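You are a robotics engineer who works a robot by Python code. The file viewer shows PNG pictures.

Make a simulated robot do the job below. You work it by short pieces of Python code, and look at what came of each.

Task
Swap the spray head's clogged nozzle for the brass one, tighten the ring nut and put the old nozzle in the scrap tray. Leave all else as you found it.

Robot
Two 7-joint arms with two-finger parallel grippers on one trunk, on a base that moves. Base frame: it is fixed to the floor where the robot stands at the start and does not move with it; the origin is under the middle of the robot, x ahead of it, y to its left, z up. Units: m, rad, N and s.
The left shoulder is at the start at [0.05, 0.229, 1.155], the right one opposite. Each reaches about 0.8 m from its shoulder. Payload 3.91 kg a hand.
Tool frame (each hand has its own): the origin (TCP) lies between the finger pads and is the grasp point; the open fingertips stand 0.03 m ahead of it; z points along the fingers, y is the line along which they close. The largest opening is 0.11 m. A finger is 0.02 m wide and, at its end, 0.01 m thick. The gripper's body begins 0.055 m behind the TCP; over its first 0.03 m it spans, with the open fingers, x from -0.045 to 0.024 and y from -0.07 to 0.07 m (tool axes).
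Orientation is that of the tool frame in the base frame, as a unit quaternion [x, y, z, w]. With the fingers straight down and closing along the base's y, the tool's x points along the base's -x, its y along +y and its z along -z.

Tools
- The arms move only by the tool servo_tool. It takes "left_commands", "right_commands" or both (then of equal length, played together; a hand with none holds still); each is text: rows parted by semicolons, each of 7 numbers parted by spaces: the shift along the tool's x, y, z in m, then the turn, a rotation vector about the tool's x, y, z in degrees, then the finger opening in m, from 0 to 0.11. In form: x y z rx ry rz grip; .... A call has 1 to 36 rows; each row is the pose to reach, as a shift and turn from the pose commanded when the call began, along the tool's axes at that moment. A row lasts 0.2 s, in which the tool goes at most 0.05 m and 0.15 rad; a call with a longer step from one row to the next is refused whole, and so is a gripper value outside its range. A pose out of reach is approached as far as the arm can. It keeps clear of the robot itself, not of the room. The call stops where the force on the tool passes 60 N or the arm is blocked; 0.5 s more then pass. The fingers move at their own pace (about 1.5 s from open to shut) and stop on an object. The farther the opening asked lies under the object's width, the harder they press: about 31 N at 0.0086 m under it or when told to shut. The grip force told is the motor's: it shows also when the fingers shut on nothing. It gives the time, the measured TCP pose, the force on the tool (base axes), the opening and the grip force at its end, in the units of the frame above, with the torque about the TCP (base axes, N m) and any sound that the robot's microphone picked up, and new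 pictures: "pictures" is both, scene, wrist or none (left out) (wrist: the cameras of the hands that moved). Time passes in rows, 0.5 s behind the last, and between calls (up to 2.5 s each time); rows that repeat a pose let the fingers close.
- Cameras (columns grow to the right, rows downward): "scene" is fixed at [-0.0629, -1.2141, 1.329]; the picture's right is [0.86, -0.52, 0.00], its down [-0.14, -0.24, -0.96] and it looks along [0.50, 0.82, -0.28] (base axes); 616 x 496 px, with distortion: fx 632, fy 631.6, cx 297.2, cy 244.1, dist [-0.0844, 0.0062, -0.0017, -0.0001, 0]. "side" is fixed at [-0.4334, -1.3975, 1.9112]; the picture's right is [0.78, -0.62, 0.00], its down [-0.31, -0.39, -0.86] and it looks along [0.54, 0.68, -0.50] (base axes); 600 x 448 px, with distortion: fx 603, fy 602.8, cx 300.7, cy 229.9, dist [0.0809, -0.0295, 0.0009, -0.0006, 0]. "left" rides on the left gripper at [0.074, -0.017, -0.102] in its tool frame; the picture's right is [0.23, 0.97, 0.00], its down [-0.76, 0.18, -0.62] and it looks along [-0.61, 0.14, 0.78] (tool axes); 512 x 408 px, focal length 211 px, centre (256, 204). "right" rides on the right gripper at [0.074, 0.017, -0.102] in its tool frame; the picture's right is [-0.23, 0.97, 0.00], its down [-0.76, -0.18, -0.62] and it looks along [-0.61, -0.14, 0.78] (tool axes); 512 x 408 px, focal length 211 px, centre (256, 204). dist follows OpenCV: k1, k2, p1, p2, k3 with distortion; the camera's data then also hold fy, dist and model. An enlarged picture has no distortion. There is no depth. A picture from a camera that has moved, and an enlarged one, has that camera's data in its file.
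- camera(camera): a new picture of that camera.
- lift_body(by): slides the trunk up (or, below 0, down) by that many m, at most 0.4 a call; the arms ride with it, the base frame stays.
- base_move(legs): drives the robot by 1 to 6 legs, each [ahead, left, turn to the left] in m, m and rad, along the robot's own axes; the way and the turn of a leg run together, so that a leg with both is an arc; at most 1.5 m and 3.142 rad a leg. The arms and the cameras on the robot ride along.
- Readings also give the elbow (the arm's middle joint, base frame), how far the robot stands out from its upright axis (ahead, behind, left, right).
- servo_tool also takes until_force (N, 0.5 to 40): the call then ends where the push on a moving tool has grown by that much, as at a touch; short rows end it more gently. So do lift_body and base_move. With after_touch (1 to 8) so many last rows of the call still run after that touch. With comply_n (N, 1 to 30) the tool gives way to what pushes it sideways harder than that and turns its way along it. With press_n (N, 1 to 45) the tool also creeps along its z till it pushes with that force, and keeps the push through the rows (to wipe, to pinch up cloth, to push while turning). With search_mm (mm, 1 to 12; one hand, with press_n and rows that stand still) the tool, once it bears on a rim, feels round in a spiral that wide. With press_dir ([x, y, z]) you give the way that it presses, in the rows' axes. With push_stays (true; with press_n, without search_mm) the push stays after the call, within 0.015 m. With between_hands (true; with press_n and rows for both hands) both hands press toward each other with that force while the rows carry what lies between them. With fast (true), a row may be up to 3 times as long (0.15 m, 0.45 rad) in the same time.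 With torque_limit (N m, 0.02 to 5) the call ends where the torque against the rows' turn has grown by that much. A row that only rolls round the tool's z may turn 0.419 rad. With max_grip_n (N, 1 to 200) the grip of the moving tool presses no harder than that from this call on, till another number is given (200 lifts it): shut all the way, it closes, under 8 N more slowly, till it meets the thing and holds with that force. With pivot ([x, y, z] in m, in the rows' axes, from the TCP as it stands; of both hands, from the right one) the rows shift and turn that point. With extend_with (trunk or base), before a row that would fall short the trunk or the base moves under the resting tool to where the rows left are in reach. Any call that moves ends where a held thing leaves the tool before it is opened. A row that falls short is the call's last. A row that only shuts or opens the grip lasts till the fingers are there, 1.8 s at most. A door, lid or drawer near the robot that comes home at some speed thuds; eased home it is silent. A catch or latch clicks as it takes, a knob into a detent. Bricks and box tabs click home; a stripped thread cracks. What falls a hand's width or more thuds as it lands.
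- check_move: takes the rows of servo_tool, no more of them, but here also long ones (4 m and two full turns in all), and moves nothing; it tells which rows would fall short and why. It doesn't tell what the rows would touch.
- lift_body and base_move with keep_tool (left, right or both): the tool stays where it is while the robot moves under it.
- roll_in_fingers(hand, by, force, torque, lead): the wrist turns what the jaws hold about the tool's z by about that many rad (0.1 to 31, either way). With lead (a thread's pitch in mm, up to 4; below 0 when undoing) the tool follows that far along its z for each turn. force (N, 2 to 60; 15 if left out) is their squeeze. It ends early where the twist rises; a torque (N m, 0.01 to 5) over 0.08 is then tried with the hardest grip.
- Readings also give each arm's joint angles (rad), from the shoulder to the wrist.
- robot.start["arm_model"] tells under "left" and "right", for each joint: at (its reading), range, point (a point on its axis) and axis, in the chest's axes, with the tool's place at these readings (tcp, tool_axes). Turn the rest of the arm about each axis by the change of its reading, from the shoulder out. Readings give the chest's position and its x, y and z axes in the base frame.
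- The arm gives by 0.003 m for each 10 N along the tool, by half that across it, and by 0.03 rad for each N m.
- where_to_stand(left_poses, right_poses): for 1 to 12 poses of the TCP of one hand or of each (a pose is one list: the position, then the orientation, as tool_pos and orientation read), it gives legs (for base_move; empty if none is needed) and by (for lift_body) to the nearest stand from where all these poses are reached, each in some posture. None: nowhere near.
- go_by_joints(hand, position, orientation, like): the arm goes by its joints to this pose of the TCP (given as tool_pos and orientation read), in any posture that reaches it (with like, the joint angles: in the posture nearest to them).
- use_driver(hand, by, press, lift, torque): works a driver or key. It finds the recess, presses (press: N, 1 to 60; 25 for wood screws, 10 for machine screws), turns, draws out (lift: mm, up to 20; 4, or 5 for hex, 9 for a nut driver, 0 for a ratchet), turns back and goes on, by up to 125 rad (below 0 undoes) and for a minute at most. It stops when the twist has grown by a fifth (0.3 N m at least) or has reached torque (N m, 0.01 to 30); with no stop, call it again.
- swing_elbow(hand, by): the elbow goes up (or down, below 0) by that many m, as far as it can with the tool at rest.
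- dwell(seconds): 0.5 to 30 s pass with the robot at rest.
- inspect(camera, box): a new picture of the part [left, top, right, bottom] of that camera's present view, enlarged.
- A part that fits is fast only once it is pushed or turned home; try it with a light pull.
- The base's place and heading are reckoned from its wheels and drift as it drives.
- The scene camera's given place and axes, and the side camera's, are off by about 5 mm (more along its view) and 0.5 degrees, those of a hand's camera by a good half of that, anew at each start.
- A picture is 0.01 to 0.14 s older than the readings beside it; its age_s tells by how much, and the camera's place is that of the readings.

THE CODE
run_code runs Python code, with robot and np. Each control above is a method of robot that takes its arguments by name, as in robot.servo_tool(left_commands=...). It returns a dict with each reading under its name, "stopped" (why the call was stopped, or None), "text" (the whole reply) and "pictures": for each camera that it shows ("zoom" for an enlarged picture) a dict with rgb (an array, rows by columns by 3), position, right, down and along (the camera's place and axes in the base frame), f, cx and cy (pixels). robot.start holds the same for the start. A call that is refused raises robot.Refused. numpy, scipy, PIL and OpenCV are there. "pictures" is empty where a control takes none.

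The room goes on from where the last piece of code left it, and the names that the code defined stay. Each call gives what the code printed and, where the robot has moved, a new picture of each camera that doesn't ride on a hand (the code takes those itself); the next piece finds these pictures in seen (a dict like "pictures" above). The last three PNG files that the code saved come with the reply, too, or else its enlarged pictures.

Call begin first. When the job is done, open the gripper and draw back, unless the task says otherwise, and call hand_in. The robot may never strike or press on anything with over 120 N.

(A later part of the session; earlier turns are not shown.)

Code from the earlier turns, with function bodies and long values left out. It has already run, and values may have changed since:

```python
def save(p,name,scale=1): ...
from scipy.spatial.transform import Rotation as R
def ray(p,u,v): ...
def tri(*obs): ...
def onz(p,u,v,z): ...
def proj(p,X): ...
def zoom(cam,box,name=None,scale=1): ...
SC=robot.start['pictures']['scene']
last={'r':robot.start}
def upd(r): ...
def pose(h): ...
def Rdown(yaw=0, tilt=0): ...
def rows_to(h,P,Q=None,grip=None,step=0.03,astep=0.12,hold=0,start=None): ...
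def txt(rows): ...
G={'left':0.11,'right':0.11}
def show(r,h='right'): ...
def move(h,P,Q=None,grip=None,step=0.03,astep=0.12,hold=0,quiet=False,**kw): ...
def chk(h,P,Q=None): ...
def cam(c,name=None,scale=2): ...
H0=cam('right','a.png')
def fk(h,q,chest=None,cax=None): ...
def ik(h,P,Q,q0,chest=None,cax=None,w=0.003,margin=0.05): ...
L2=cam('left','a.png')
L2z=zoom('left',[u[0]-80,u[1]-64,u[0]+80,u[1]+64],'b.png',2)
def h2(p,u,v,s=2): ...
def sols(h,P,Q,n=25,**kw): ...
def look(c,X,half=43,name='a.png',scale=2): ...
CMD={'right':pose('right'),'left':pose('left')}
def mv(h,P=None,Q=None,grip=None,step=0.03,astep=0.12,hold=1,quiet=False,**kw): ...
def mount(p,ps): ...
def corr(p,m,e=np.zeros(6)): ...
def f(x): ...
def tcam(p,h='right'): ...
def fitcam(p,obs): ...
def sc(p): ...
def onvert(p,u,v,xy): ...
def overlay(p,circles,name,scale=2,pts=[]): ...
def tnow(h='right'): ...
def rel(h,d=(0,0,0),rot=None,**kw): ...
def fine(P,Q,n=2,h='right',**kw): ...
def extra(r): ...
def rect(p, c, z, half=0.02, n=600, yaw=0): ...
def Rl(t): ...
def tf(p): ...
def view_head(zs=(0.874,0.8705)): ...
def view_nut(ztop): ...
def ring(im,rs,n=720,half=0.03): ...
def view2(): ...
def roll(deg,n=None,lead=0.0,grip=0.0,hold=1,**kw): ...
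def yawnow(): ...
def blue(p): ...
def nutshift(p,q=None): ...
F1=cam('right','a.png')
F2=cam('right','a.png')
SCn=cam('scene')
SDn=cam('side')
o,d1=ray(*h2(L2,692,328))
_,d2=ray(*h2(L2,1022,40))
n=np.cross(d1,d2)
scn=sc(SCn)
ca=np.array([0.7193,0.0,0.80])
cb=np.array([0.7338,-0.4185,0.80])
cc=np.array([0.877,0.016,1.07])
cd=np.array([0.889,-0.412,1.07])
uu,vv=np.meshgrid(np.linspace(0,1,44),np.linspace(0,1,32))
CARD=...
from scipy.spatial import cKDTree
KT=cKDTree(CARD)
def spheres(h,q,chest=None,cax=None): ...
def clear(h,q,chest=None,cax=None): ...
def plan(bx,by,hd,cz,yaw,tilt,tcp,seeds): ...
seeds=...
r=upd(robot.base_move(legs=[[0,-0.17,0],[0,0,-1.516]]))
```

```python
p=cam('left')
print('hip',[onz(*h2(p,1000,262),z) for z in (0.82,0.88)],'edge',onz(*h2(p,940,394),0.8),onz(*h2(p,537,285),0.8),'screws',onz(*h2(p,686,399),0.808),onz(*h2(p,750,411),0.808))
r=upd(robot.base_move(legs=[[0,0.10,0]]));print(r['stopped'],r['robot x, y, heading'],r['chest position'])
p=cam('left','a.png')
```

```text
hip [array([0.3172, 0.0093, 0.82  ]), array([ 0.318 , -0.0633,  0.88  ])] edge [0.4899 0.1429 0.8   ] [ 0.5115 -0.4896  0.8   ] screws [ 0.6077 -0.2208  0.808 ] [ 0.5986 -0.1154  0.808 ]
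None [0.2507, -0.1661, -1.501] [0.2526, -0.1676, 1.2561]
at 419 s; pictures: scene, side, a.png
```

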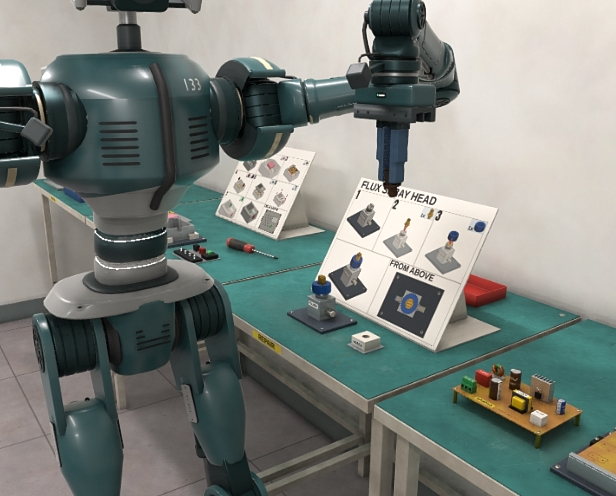

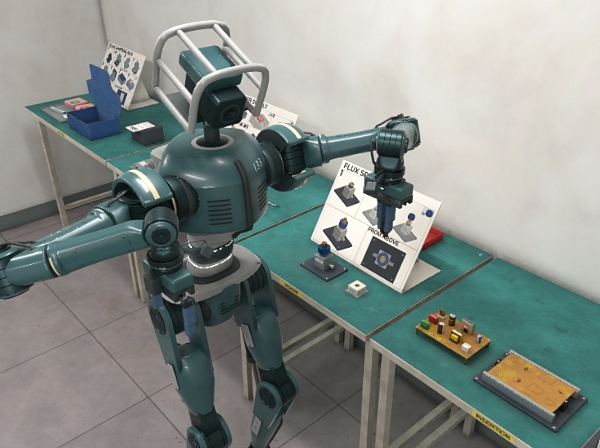

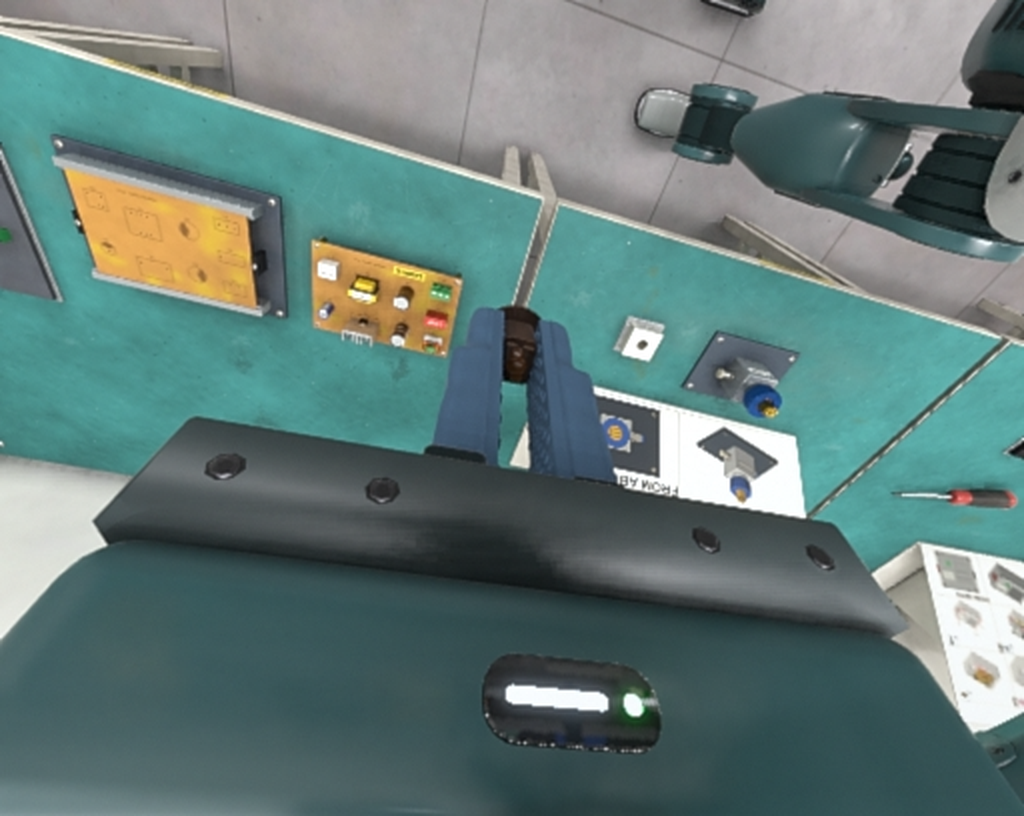

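```python
r=upd(robot.base_move(legs=[[0,0.04,0]]));print(r['stopped'],r['robot x, y, heading'],r['chest position'])
CMD['left']=pose('left');CMD['right']=pose('right')
def st():
    r=last['r'];q=np.array(r['left_joint angles']);d,w=clear('left',q)
    print('   q',q,'elbow',r['left_elbow'],'chest',r['chest position'],'card %.3f (sphere %d) wall %.3f'%(d.min(),d.argmin(),w.min()))
chk('left',[0.80,-0.42,1.22],Rdown(60))
mv('left',[0.80,-0.42,1.22],Rdown(60),step=0.02);st()
chk('left',[0.99,-0.23,1.20],Rdown(92.6))
p=cam('left','a.png')
```

```text
None [0.291, -0.1695, -1.502] [0.2901, -0.1647, 1.2566]
left hand would fall short: row 6, 7 (row 6: joint 6 at its end (1 is at the shoulder); short by 0.029 m and 0.087 rad; another posture of the arm reaches the last pose; with extend_with the robot looks for a place from which the rows are in reach)
t 423.3 stop None pos [0.7341, -0.4525, 1.2162] yaw 45.7 zax [-0.001  0.002 -1.   ] F [-0.5, 0.9, -1.2] T [-0.01, 0.0, 0.0] w 0.0109 gf 31.5
   ! left hand out of reach, approached as far as the arm can: row 12 (row 12: joint 6 at its end (1 is at the shoulder); short by 0.016 m and 0.052 rad)
    res mm/mrad [ -65.9  -32.5   -3.8    1.7    1.  -249.8]
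   q [ 1.845  1.548 -1.34   2.011 -1.33   2.021 -0.321] elbow [0.8336, -0.2037, 1.2725] chest [0.2908, -0.1649, 1.2603] card 0.133 (sphere 8) wall 0.217
left hand would fall short: row 1, 2, 3, 4, 5, 6, 7 (row 1: joint 6 at its end (1 is at the shoulder); short by 0.046 m and 0.105 rad; another posture of the arm reaches the last pose; with extend_with the robot looks for a place from which the rows are in reach)
at 423 s; pictures: scene, side, a.png
```

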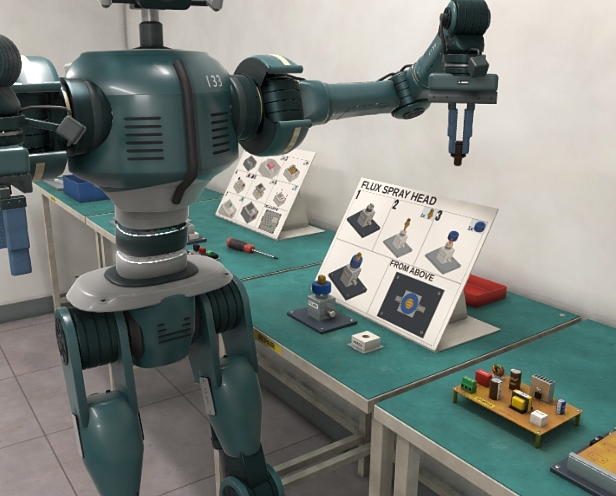

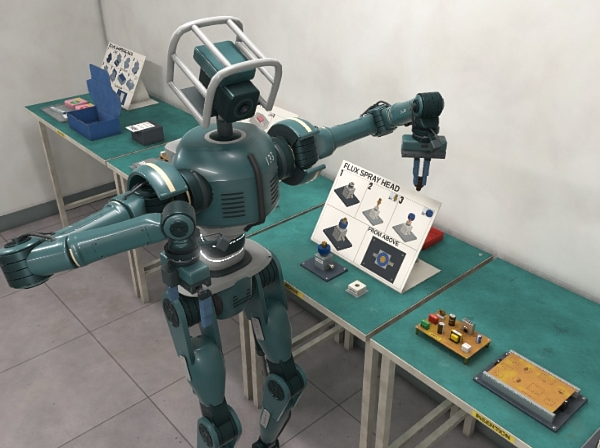

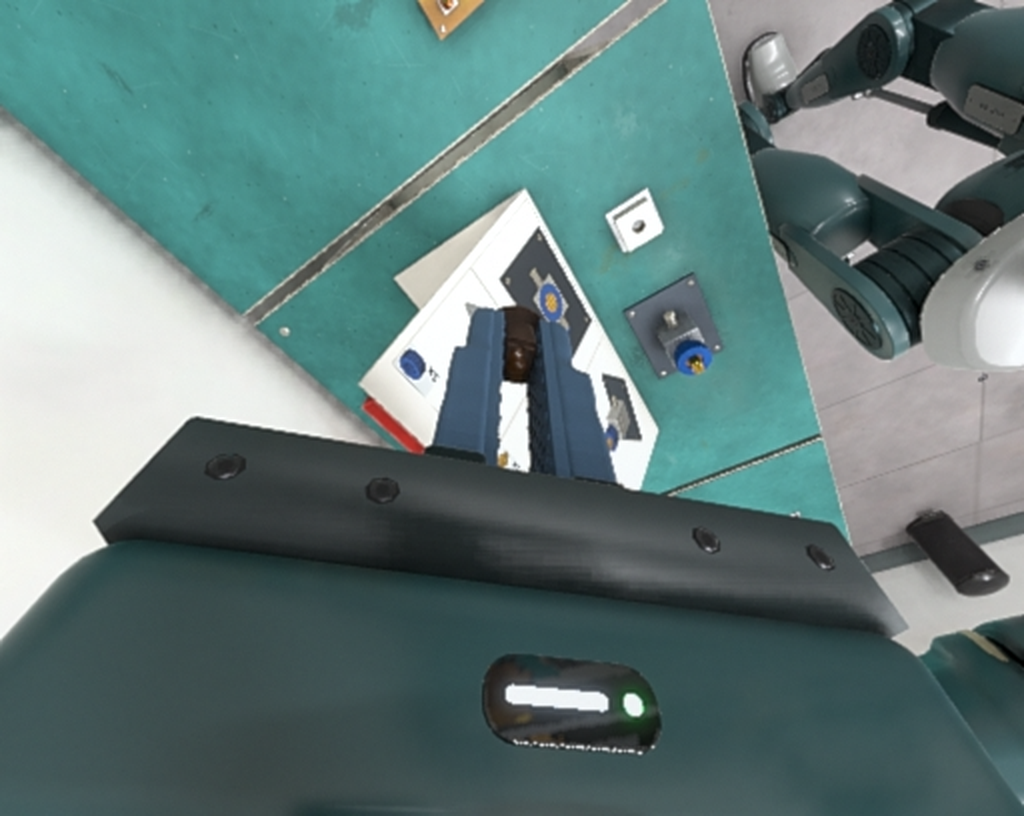

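```python
CMD['left']=pose('left')
r=upd(robot.swing_elbow(hand='left',by=0.2));show(r,'left');st();CMD['left']=pose('left')
for z in (1.17,1.05,0.95,0.865):
    print('z',z)
    S=sols('left',[1.02,-0.225,z],Rdown(92.6),n=24)
    S=[(clear('left',q)[0].min(),m,q,e) for m,q,e in S];S.sort(key=lambda x:-x[3][2])
    for c,m,q,e in S[:6]: print('  ',round(c,3),round(m,2),q.round(2),e.round(2))
```

```text
t 425.1 stop None pos [0.7329, -0.4518, 1.2173] yaw 45.7 zax [-0.001  0.002 -1.   ] F [-0.5, 0.6, -0.7] T [0.05, 0.0, 0.02] w 0.0109 gf 30.9
   q [ 1.845  1.559 -1.365  2.023 -1.339  1.998 -0.325] elbow [0.8317, -0.197, 1.278] chest [0.2906, -0.166, 1.2693] card 0.140 (sphere 8) wall 0.217
z 1.17
   0.155 0.05 [ 2.92  0.72  1.69  1.32  0.16  1.09 -1.58] [ 0.75 -0.24  1.48]
   0.155 0.05 [-0.35  2.43 -1.49  1.32 -2.81 -1.11  1.46] [ 0.75 -0.26  1.48]
   0.155 0.14 [-0.35  2.43 -1.49  1.32  0.33  1.11 -1.68] [ 0.75 -0.26  1.48]
   0.155 0.05 [ 0.14  2.37 -1.34  1.32  2.81 -1.11  1.87] [ 0.75 -0.16  1.48]
   0.155 0.06 [-0.36  2.43 -1.49  1.32 -2.8  -1.11  1.45] [ 0.75 -0.26  1.48]
   0.155 0.39 [ 2.58  0.71  1.57  1.32  0.62  1.19 -1.85] [ 0.75 -0.3   1.46]
z 1.05
   0.068 0.06 [ 2.9   0.94  1.78  1.36  0.09  0.82 -1.54] [ 0.79 -0.23  1.43]
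   0.068 0.12 [ 2.85  0.94  1.78  1.36  0.16  0.82 -1.58] [ 0.79 -0.23  1.43]
   0.068 0.05 [-0.42  2.22 -1.36  1.36 -2.81 -0.84  1.46] [ 0.79 -0.26  1.43]
   0.068 0.05 [ 0.1   2.16 -1.39  1.36  2.81 -0.84  1.87] [ 0.79 -0.17  1.43]
   0.068 0.19 [ 0.21  2.15 -1.41  1.36  2.68 -0.87  1.96] [ 0.79 -0.15  1.42]
   0.068 0.53 [ 2.34  0.87  1.77  1.36 -2.34 -0.98  1.18] [ 0.78 -0.32  1.4 ]
z 0.95
   0.057 0.63 [-0.08  1.94 -1.34  1.27 -0.22  0.68 -1.34] [ 0.82 -0.19  1.36]
   0.057 0.05 [-0.59  2.   -1.16  1.27 -2.81 -0.69  1.46] [ 0.82 -0.25  1.36]
   0.057 0.65 [ 0.18  1.92 -1.45  1.27 -0.45  0.71 -1.2 ] [ 0.82 -0.17  1.36]
   0.057 0.29 [-0.86  2.06 -1.1   1.27  0.65  0.76 -1.86] [ 0.81 -0.29  1.35]
   0.057 0.65 [ 0.47  1.92 -1.59  1.27 -0.68  0.76 -1.07] [ 0.82 -0.14  1.35]
   0.057 0.65 [ 0.54  1.92 -1.62  1.27 -0.73  0.78 -1.05] [ 0.82 -0.13  1.34]
z 0.865
   0.047 0.41 [-0.74  1.75 -0.83  1.09  0.    0.61 -1.48] [ 0.83 -0.22  1.29]
   0.047 0.05 [ 2.92  1.45  1.96  1.09 -0.28  0.62 -1.32] [ 0.83 -0.19  1.29]
   0.047 0.87 [-0.21  1.7  -1.19  1.09 -0.28  0.62 -1.31] [ 0.83 -0.19  1.29]
   0.046 0.05 [-1.07  1.82 -0.68  1.09 -2.81 -0.63  1.48] [ 0.83 -0.24  1.29]
   0.047 0.08 [-0.02  1.69 -1.34  1.09  2.79 -0.63  1.87] [ 0.83 -0.18  1.29]
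   0.042 0.06 [ 1.83  1.23  2.5   1.09  0.65  0.68 -1.83] [ 0.82 -0.27  1.28]
at 425 s; pictures: scene, side
```

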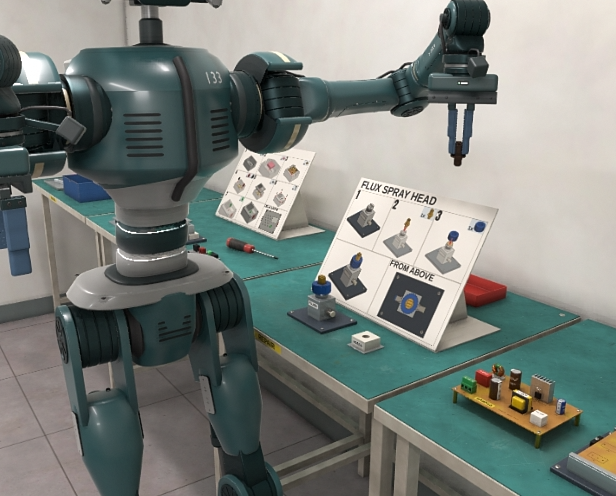

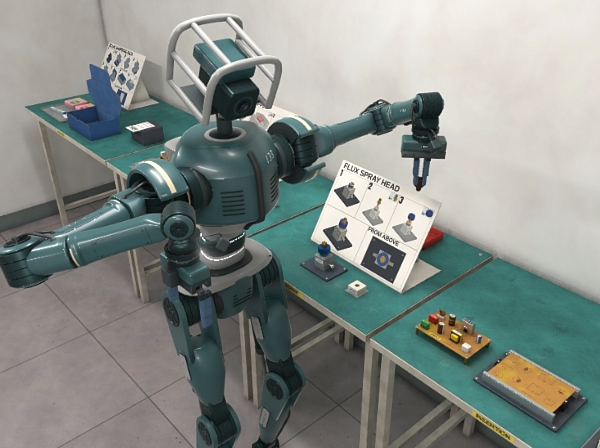

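```python
q0=np.array(last['r']['left_joint angles'])
for P,yaw,seed in [([0.76,-0.42,1.22],60,[0.5,2.3,-1.0,1.9,-0.7,1.2,-1.0]),([0.80,-0.38,1.21],70,[0.3,2.3,-0.8,1.9,-0.7,1.2,-1.0]),([0.86,-0.33,1.21],80,[0.5,2.3,-1.2,1.8,-0.7,1.2,-1.0]),([0.86,-0.33,1.21],80,[1.0,2.2,-1.4,1.8,-1,1.4,-1.0])]:
    q,e=ik('left',np.array(P),Rdown(yaw),np.array(seed),w=0.002,margin=0.15);print(P,q.round(2),round(e,4),fk('left',q)[2][3].round(2))
    out=[]
    for s_ in np.linspace(0,1,7):
        qq=q0+(q-q0)*s_;d,w=clear('left',qq);out.append((fk('left',qq)[0].round(2).tolist(),round(float(d.min()),2),round(float(w.min()),2)))
    print(out)
```

```text
[0.76, -0.42, 1.22] [ 0.32  2.42 -0.44  2.04 -0.83  1.26 -0.57] 0.0 [ 0.73 -0.13  1.49]
[([0.73, -0.45, 1.22], 0.14, 0.22), ([0.74, -0.43, 1.19], 0.14, 0.22), ([0.76, -0.41, 1.18], 0.15, 0.23), ([0.77, -0.39, 1.18], 0.15, 0.24), ([0.77, -0.39, 1.2], 0.16, 0.26), ([0.77, -0.4, 1.21], 0.18, 0.27), ([0.76, -0.42, 1.22], 0.2, 0.3)]
[0.8, -0.38, 1.21] [ 0.48  2.42 -0.65  2.03 -0.9   1.28 -0.54] 0.0 [ 0.73 -0.1   1.48]
[([0.73, -0.45, 1.22], 0.14, 0.22), ([0.74, -0.43, 1.19], 0.14, 0.22), ([0.76, -0.41, 1.17], 0.14, 0.23), ([0.77, -0.39, 1.17], 0.13, 0.24), ([0.79, -0.37, 1.18], 0.14, 0.25), ([0.8, -0.37, 1.19], 0.15, 0.24), ([0.8, -0.38, 1.21], 0.18, 0.25)]
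[0.86, -0.33, 1.21] [ 0.64  2.42 -0.87  1.91 -0.96  1.35 -0.57] 0.0 [ 0.73 -0.06  1.46]
[([0.73, -0.45, 1.22], 0.14, 0.22), ([0.75, -0.43, 1.19], 0.13, 0.22), ([0.77, -0.4, 1.17], 0.13, 0.23), ([0.8, -0.38, 1.16], 0.11, 0.24), ([0.82, -0.35, 1.16], 0.12, 0.21), ([0.84, -0.33, 1.18], 0.14, 0.2), ([0.86, -0.33, 1.21], 0.17, 0.19)]
[0.86, -0.33, 1.21] [ 0.78  2.33 -0.87  1.91 -1.07  1.47 -0.5 ] 0.0 [ 0.75 -0.05  1.42]
[([0.73, -0.45, 1.22], 0.14, 0.22), ([0.75, -0.43, 1.19], 0.13, 0.22), ([0.77, -0.41, 1.17], 0.14, 0.22), ([0.8, -0.38, 1.17], 0.12, 0.23), ([0.82, -0.36, 1.17], 0.12, 0.22), ([0.84, -0.34, 1.19], 0.14, 0.2), ([0.86, -0.33, 1.21], 0.17, 0.19)]
at 425 s; pictures: none, as the robot has not moved
```

```python
q,e=ik('left',np.array([0.78,-0.42,1.21]),Rdown(60),np.array([0.3,2.3,-0.6,1.9,-0.7,1.2,-1.0]),w=0.002,margin=0.2);print(q,e)
r=upd(robot.go_by_joints(hand='left',position=[0.78,-0.42,1.21],orientation=Rdown(60).as_quat().tolist(),like=q.tolist()));show(r,'left');st();CMD['left']=pose('left')
chk('left',[0.99,-0.24,1.18],Rdown(92.6))
p=cam('left','a.png')
```

```text
[ 0.33099563  2.36558203 -0.48329384  2.00168148 -0.88392864  1.26558259
 -0.60115931] 1.758423901496337e-05
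t 428.4 stop None pos [0.7807, -0.4208, 1.2088] yaw 60.1 zax [-0.005  0.004 -1.   ] F [0.3, -0.6, -0.3] T [0.0, -0.01, 0.01] w 0.0109 gf 31.0
   q [ 0.339  2.34  -0.473  1.997 -0.902  1.286 -0.583] elbow [0.7495, -0.1344, 1.4709] chest [0.2904, -0.1654, 1.2684] card 0.180 (sphere 21) wall 0.276
every row is in reach
at 428 s; pictures: scene, side, a.png
```

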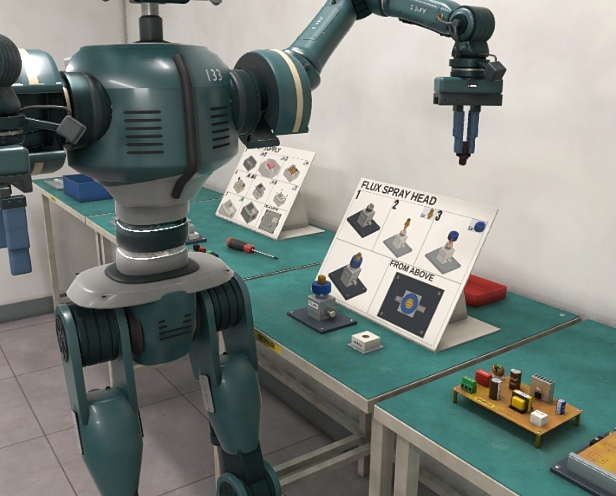

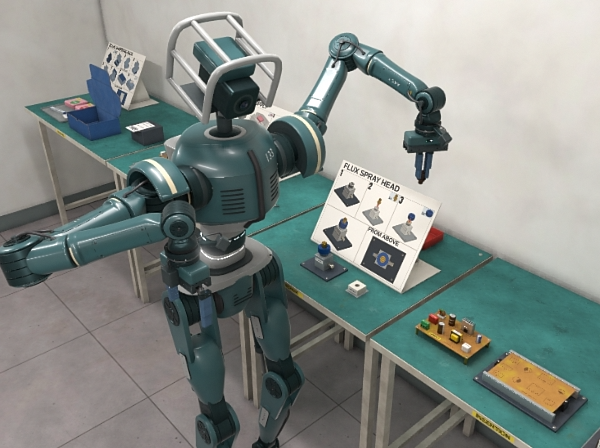

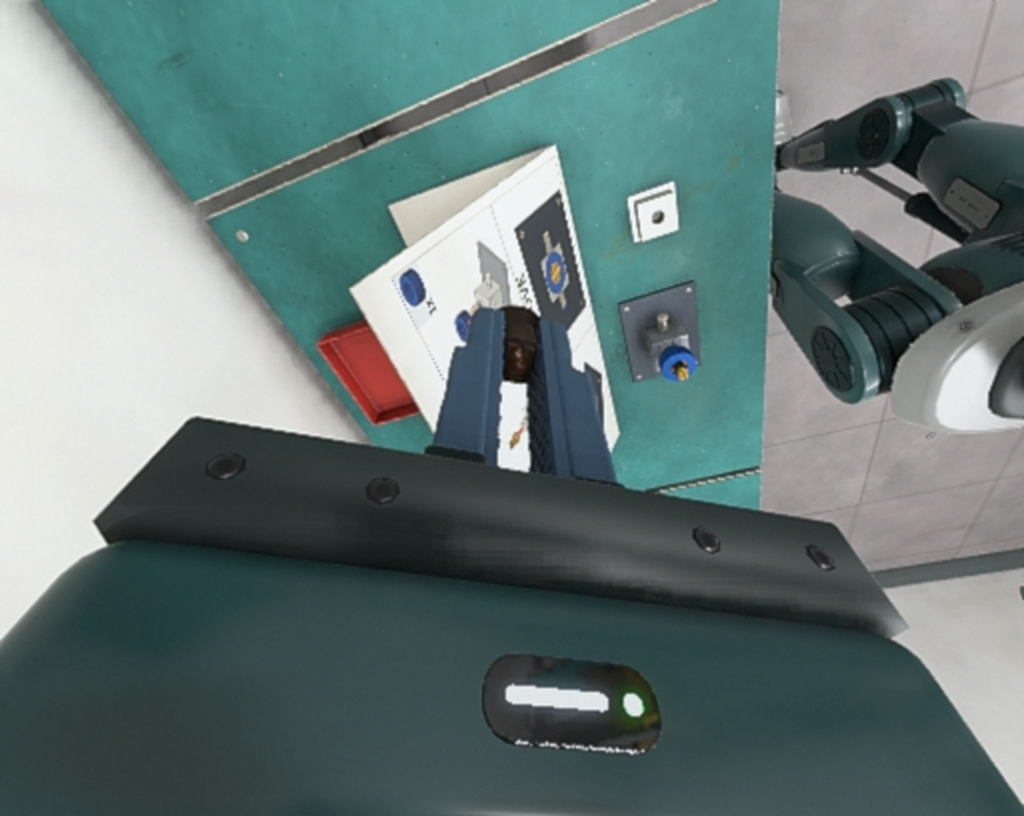

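```python
PC1=p
mv('left',[0.99,-0.24,1.19],Rdown(92.6),step=0.02,hold=2);st()
PC2=cam('left','a.png')
```

```text
t 431.8 stop None pos [0.9884, -0.2375, 1.1889] yaw 92.4 zax [ 0.007 -0.004 -1.   ] F [-0.9, -0.5, 0.1] T [-0.02, 0.02, 0.0] w 0.0109 gf 30.9
    res mm/mrad [-1.6  2.5 -1.1 -4.1 -7.2 -3. ]
   q [ 0.681  2.346 -1.173  1.477 -0.955  1.342 -0.838] elbow [0.7512, -0.0619, 1.4309] chest [0.2901, -0.1653, 1.268] card 0.158 (sphere 25) wall 0.060
at 432 s; pictures: scene, side, a.png
```

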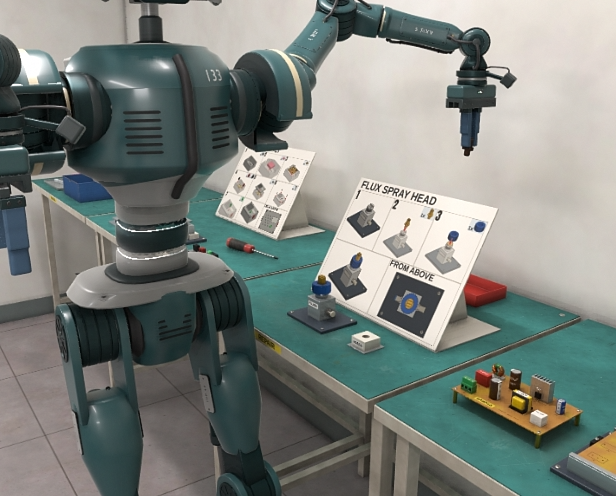

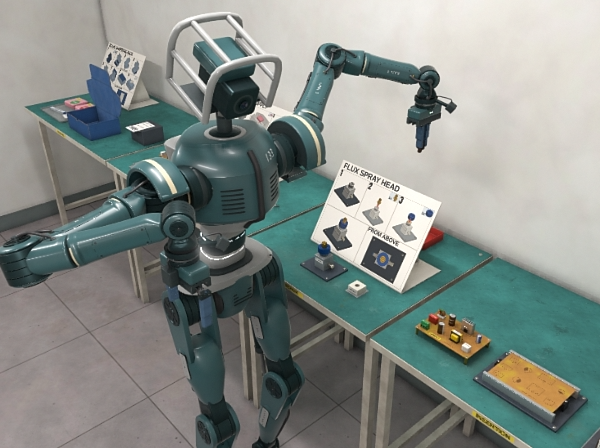

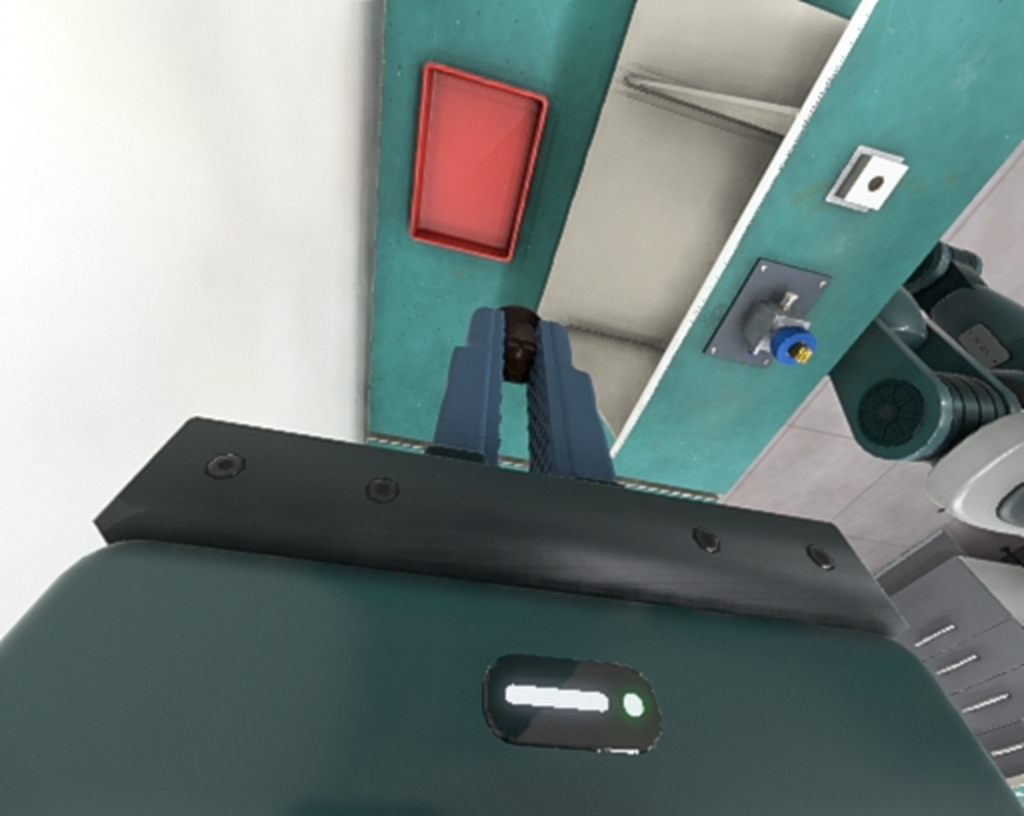

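```python
rim=np.array([onz(*h2(PC2,*uv),0.83) for uv in [(427,62),(549,98),(511,262),(410,238)]]);print(rim,rim.mean(0))
print(tri(h2(PC2,427,62),h2(PC1,318,343)),tri(h2(PC2,410,238),h2(PC1,376,423)))
print('screws',onz(*h2(PC2,822,284),0.808),onz(*h2(PC2,764,268),0.808),onz(*h2(PC2,713,349),0.808))
print('back edge',onz(*h2(PC2,385,30),0.80),onz(*h2(PC2,371,400),0.80))
o,d1=ray(*h2(PC2,860,2));_,d2=ray(*h2(PC2,612,452));n=np.cross(d1,d2)
o2,d=ray(*h2(PC1,351,289));print('card top corner',(o2+d*((o-o2)@n)/(d@n)).round(3))
print('card edge at 1.065',onz(*h2(PC2,860,2),1.065),onz(*h2(PC2,612,452),1.065))
print('gusset foot',onz(*h2(PC2,625,78),0.803),onz(*h2(PC2,570,327),0.803))
```

```text
[[ 1.084  -0.3003  0.83  ]
 [ 0.9764 -0.3049  0.83  ]
 [ 0.97   -0.1563  0.83  ]
 [ 1.0799 -0.1516  0.83  ]] [ 1.027575 -0.228275  0.83    ]
(array([ 1.0844, -0.2993,  0.8237]), [0.0011, 0.0011]) (array([ 1.0817, -0.1473,  0.8178]), [0.0002, 0.0002])
screws [ 0.6078 -0.2237  0.808 ] [ 0.6853 -0.2216  0.808 ] [ 0.6828 -0.1112  0.808 ]
back edge [ 1.1275 -0.3113  0.8   ] [1.1111 0.1042 0.8   ]
card top corner [ 0.885 -0.42   1.061]
card edge at 1.065 [ 0.8856 -0.3687  1.065 ] [ 0.8791 -0.1186  1.065 ]
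gusset foot [ 0.9124 -0.3372  0.803 ] [ 0.8728 -0.0877  0.803 ]
at 432 s; pictures: none, as the robot has not moved
```

```python
def predict(P,Q):
    q,e=ik('left',np.array(P),Q,np.array(last['r']['left_joint angles']));d,w=clear('left',q);return d.min(),w.min(),e
mv('left',[1.018,-0.222,1.15],Rl(10),step=0.015);st()
def descend(zs):
    for z in zs:
        P=[1.018,-0.222,z];c=predict(P,Rl(10));print('pred',np.round(c,3))
        if c[0]<0.03 or c[2]>0.002: print('halt');break
        r=mv('left',P,step=0.012,hold=0,until_force=5);st()
        if r['stopped']: break
descend([1.11,1.07,1.03,0.99])
p=cam('left','a.png')
zoom('side',[300,40,520,270],'b.png',1.5);
```

```text
t 433.2 stop None pos [1.0165, -0.2199, 1.1514] yaw 92.8 zax [ 0.01  -0.177 -0.984] F [-0.2, 0.2, -1.3] T [0.05, -0.02, -0.02] w 0.0109 gf 30.6
    res mm/mrad [-1.5  2.1  1.4 -3.9 -1.5 -2.2]
   q [ 0.866  2.292 -1.356  1.374 -0.902  1.243 -0.99 ] elbow [0.7596, -0.0425, 1.3938] chest [0.2902, -0.1654, 1.268] card 0.133 (sphere 25) wall 0.030
pred [0.102 0.028 0.   ]
t 435.2 stop None pos [1.0187, -0.2207, 1.1116] yaw 92.8 zax [ 0.01  -0.177 -0.984] F [0.0, -0.1, -0.5] T [0.03, -0.01, 0.01] w 0.0109 gf 30.6
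    res mm/mrad [ 0.7  1.3  1.6 -3.9 -1.5 -2.2]
   q [ 0.899  2.25  -1.454  1.384 -0.915  1.154 -0.998] elbow [0.7666, -0.0451, 1.3822] chest [0.2904, -0.1653, 1.268] card 0.103 (sphere 25) wall 0.028
pred [0.075 0.028 0.   ]
t 437.2 stop None pos [1.0189, -0.2216, 1.0708] yaw 92.8 zax [ 0.01  -0.177 -0.984] F [0.4, -0.3, -1.2] T [0.0, 0.02, 0.0] w 0.0109 gf 31.1
    res mm/mrad [ 0.9  0.4  0.8 -3.9 -1.5 -2.2]
   q [ 0.93   2.203 -1.557  1.388 -0.918  1.059 -1.009] elbow [0.7765, -0.0496, 1.3692] chest [0.2904, -0.1653, 1.268] card 0.076 (sphere 25) wall 0.028
pred [0.058 0.028 0.   ]
t 439.3 stop None pos [1.0179, -0.2242, 1.0334] yaw 92.8 zax [ 0.01  -0.177 -0.984] F [0.5, 0.1, -2.2] T [0.04, -0.01, 0.02] w 0.0109 gf 30.8
    res mm/mrad [-0.1 -2.2  3.4 -3.9 -1.5 -2.2]
   q [ 0.962  2.149 -1.66   1.381 -0.911  0.967 -1.021] elbow [0.7855, -0.0567, 1.3541] chest [0.2903, -0.1654, 1.268] card 0.057 (sphere 25) wall 0.029
pred [0.055 0.028 0.   ]
t 441.4 stop None pos [1.019, -0.2235, 0.9923] yaw 92.8 zax [ 0.013 -0.177 -0.984] F [0.0, -0.8, -0.1] T [0.01, -0.01, -0.04] w 0.0109 gf 31.0
    res mm/mrad [ 1.  -1.5  2.3 -3.9 -4.4 -2. ]
   q [ 1.004  2.08  -1.777  1.342 -0.887  0.881 -1.052] elbow [0.7928, -0.0667, 1.3381] chest [0.2902, -0.1653, 1.268] card 0.055 (sphere 25) wall 0.028
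at 441 s; pictures: scene, side, a.png, b.png
```

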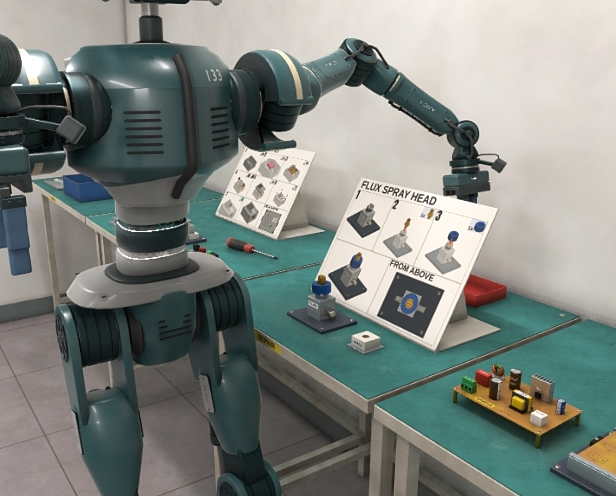

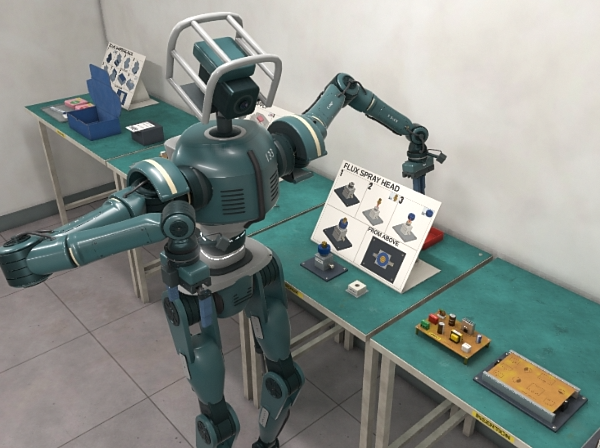

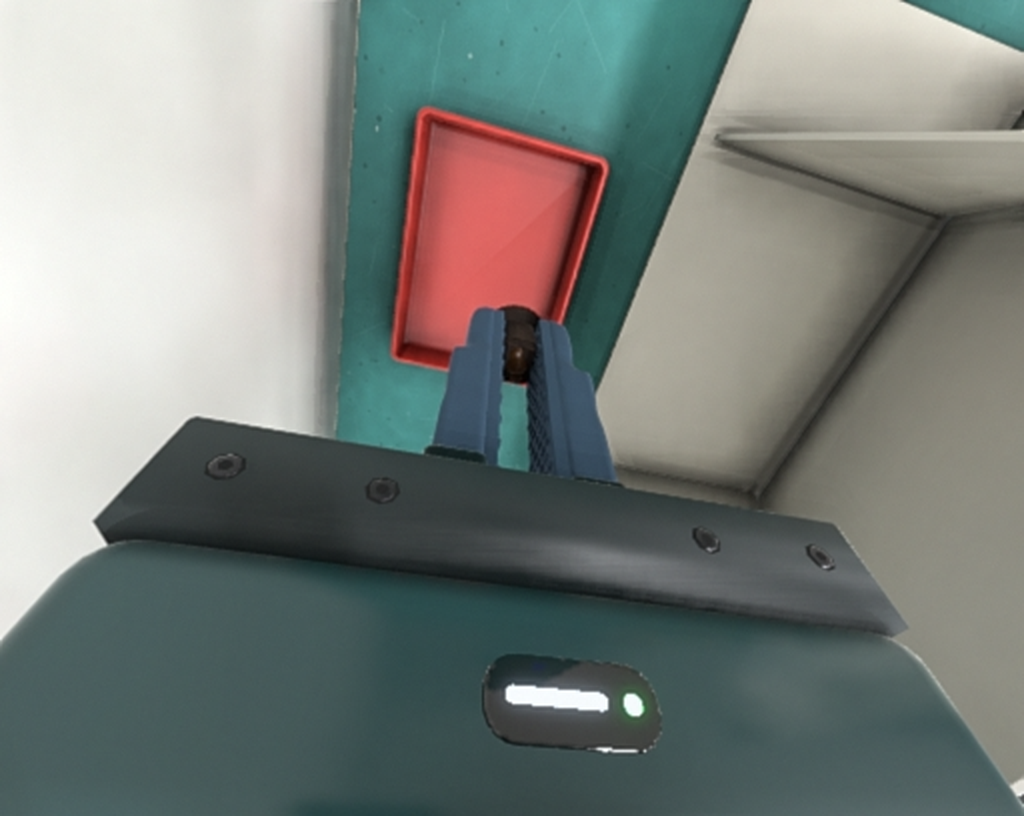

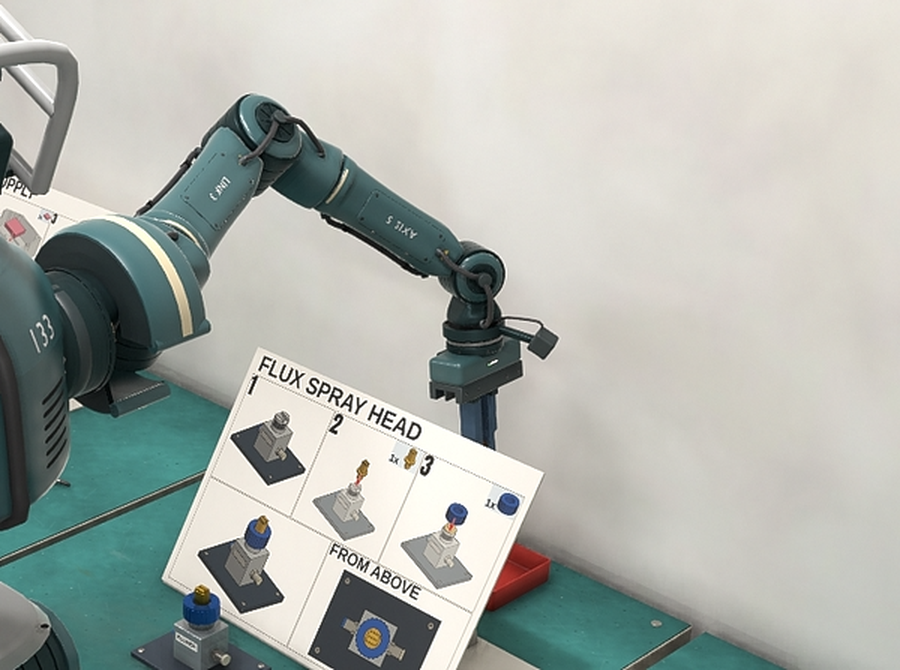

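```python
r=upd(robot.swing_elbow(hand='left',by=0.03));show(r,'left');st()
descend([0.955,0.92,0.895,0.875])
p=cam('left','a.png')
zoom('side',[300,40,520,270],'b.png',1.5);
```

```text
t 442.4 stop None pos [1.0191, -0.2239, 0.992] yaw 92.8 zax [ 0.01  -0.177 -0.984] F [0.5, 0.1, -1.1] T [0.03, 0.02, -0.01] w 0.0109 gf 31.5
   q [ 0.745  2.058 -1.71   1.34  -0.644  0.794 -1.178] elbow [0.7984, -0.094, 1.3596] chest [0.2907, -0.166, 1.2692] card 0.056 (sphere 25) wall 0.027
pred [0.055 0.028 0.   ]
t 444.2 stop None pos [1.0209, -0.2243, 0.9568] yaw 92.8 zax [ 0.01  -0.177 -0.984] F [-0.3, 0.0, -0.4] T [0.03, -0.03, -0.01] w 0.0109 gf 30.8
    res mm/mrad [ 2.9 -2.3  1.8 -3.9 -1.5 -2.2]
   q [ 0.789  1.984 -1.806  1.295 -0.607  0.738 -1.216] elbow [0.8096, -0.1011, 1.339] chest [0.2908, -0.1659, 1.2692] card 0.057 (sphere 26) wall 0.026
pred [0.053 0.028 0.   ]
t 446.1 stop None pos [1.0197, -0.2236, 0.9224] yaw 92.8 zax [ 0.01  -0.177 -0.984] F [0.1, 0.8, -1.4] T [0.01, 0.02, -0.03] w 0.0109 gf 31.1
    res mm/mrad [ 1.7 -1.6  2.4 -3.9 -1.5 -2.2]
   q [ 0.845  1.901 -1.923  1.234 -0.538  0.682 -1.276] elbow [0.817, -0.1117, 1.3206] chest [0.2907, -0.1659, 1.2693] card 0.056 (sphere 25) wall 0.026
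pred [0.053 0.028 0.   ]
t 447.5 stop None pos [1.0191, -0.2236, 0.8954] yaw 92.8 zax [ 0.01  -0.177 -0.984] F [0.9, -0.4, -0.8] T [0.01, -0.01, 0.01] w 0.0109 gf 31.2
    res mm/mrad [ 1.1 -1.6  0.4 -3.9 -1.5 -2.2]
   q [ 0.897  1.834 -2.035  1.18  -0.452  0.648 -1.34 ] elbow [0.8209, -0.1244, 1.3033] chest [0.2908, -0.166, 1.2692] card 0.055 (sphere 26) wall 0.026
pred [0.048 0.028 0.   ]
t 448.7 stop None pos [1.0187, -0.2241, 0.8755] yaw 92.8 zax [ 0.01  -0.177 -0.984] F [-0.3, -0.6, -0.2] T [0.02, -0.03, 0.02] w 0.0109 gf 30.8
    res mm/mrad [ 0.7 -2.1  0.5 -3.9 -1.5 -2.2]
   q [ 0.942  1.778 -2.135  1.136 -0.363  0.621 -1.405] elbow [0.8227, -0.1369, 1.2874] chest [0.2908, -0.166, 1.2692] card 0.049 (sphere 15) wall 0.027
at 449 s; pictures: scene, side, a.png, b.png
```

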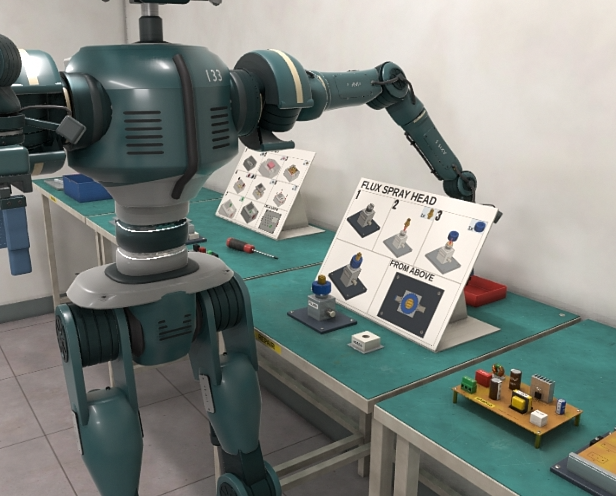

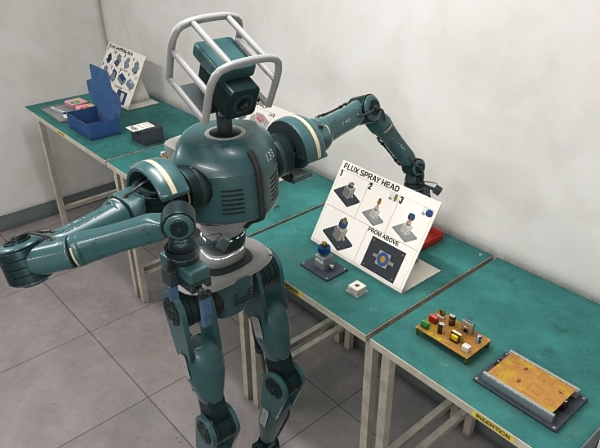

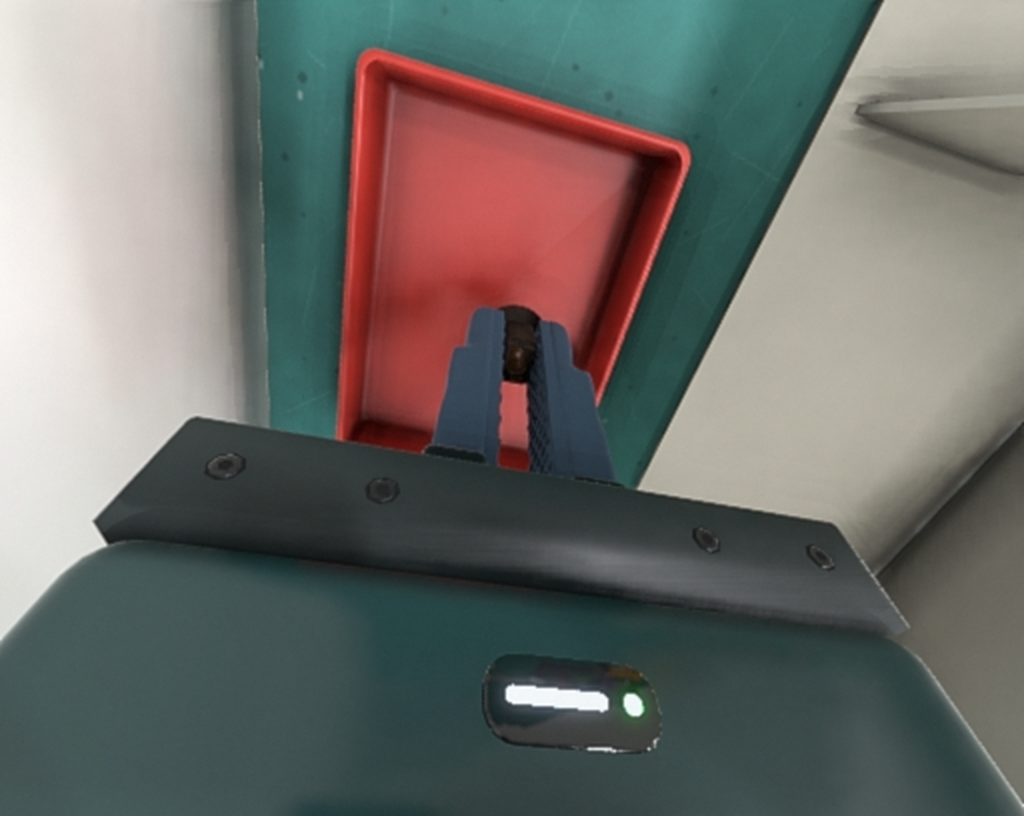

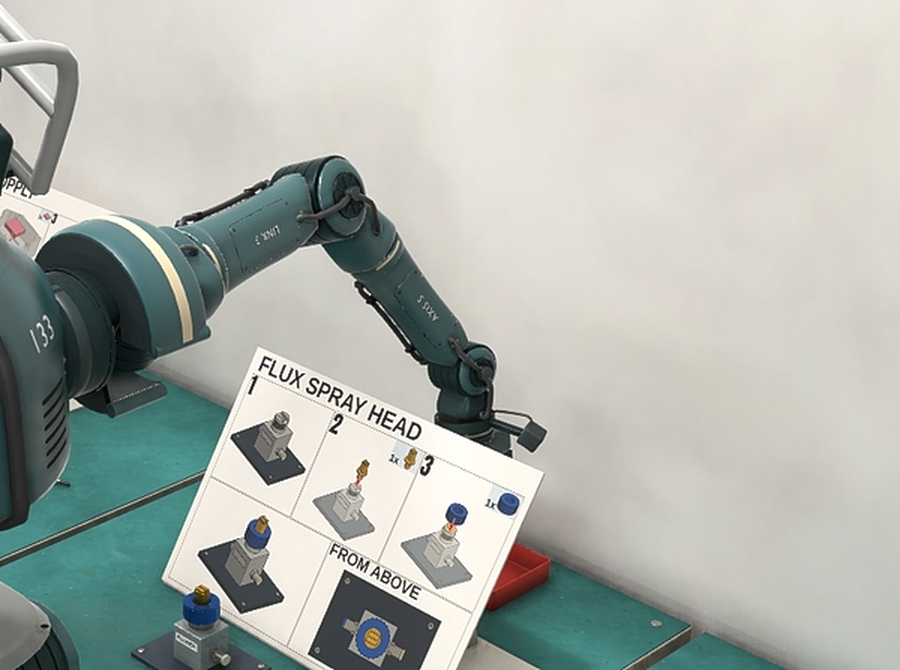

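```python
print(predict([1.021,-0.222,0.85],Rl(10)))
r=mv('left',[1.021,-0.222,0.849],step=0.002,hold=0,until_force=3);st()
p=cam('left','a.png')
```

```text
(np.float64(0.0361300462758542), np.float64(0.025120284103724168), np.float64(8.525882044612035e-05))
t 451.8 stop stopped in row 13 (left hand): the force on the tool changed by as much as was asked; the commanded pose now lies on the row's line, as far along as the tool got pos [1.0224, -0.2231, 0.8559] yaw 92.8 zax [ 0.01  -0.177 -0.984] F [0.2, 0.6, 0.2] T [-0.05, -0.01, -0.03] w 0.0109 gf 31.8
    res mm/mrad [ 1.4 -1.1  6.9 -3.9 -1.5 -2.2]
   q [ 0.979  1.684 -2.29   1.051 -0.152  0.607 -1.541] elbow [0.8284, -0.1555, 1.2708] chest [0.2915, -0.1653, 1.2724] card 0.039 (sphere 15) wall 0.024
at 452 s; pictures: scene, side, a.png
```

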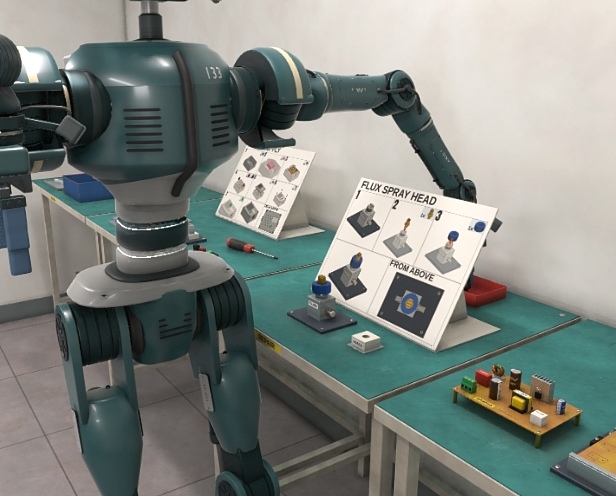

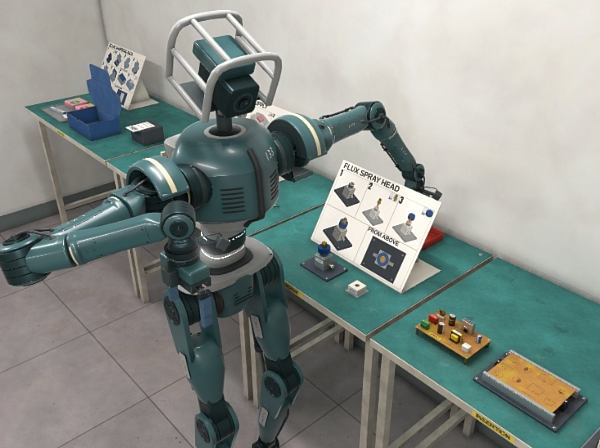

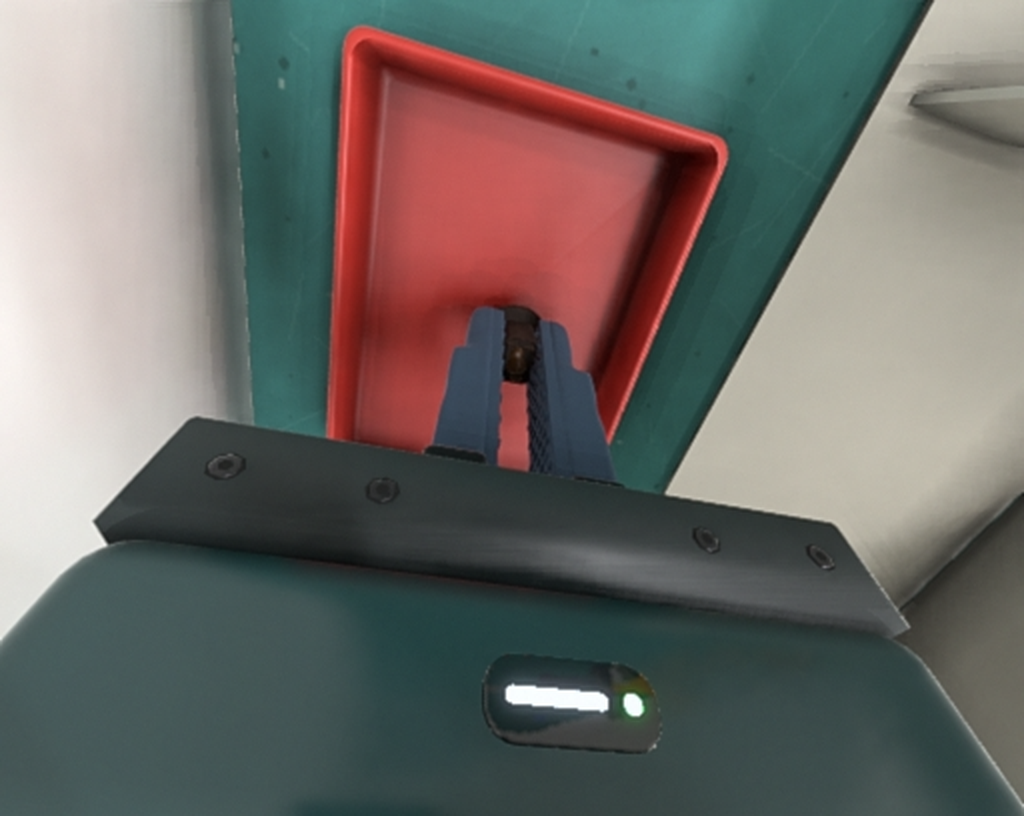

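```python
rows=[[0,0,0,0,0,0,g] for g in (0.016,0.016,0.02,0.02,0.028,0.034,0.034)]
r=upd(robot.servo_tool(left_commands=txt(rows)));G['left']=0.034;show(r,'left');st()
for z in (0.88,0.92):
    r=mv('left',[1.020,-0.223,z],step=0.008,hold=0,until_force=5);st()
    if r['stopped']: break
p=cam('left','a.png')
look('left',[1.022,-0.227,0.82],70,'b.png');
```

```text
t 454.6 stop None pos [1.0224, -0.2231, 0.8559] yaw 92.8 zax [ 0.01  -0.177 -0.984] F [-0.1, 0.2, 0.5] T [0.03, -0.03, -0.02] w 0.0339 gf 0.0
   q [ 0.979  1.684 -2.288  1.051 -0.152  0.606 -1.541] elbow [0.8284, -0.1555, 1.2708] chest [0.2915, -0.1653, 1.2724] card 0.039 (sphere 15) wall 0.024
t 456.0 stop None pos [1.021, -0.2235, 0.8797] yaw 92.8 zax [ 0.013 -0.177 -0.984] F [0.2, 0.1, 0.0] T [-0.05, 0.01, 0.0] w 0.0339 gf 0.0
    res mm/mrad [ 1.  -0.5 -0.3  0.1 -2.8  0.3]
   q [ 0.918  1.773 -2.122  1.131 -0.342  0.62  -1.419] elbow [0.8277, -0.1338, 1.2939] chest [0.2915, -0.1653, 1.2724] card 0.052 (sphere 15) wall 0.025
t 458.1 stop None pos [1.0194, -0.2235, 0.9193] yaw 92.8 zax [ 0.013 -0.177 -0.984] F [-0.4, 0.1, 0.0] T [-0.03, -0.04, 0.04] w 0.0339 gf 0.1
    res mm/mrad [-0.6 -0.5 -0.7  0.1 -2.8  0.3]
   q [ 0.822  1.883 -1.934  1.225 -0.49   0.667 -1.307] elbow [0.8188, -0.1187, 1.3217] chest [0.2915, -0.1653, 1.2724] card 0.055 (sphere 25) wall 0.026
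at 458 s; pictures: scene, side, a.png, b.png
```

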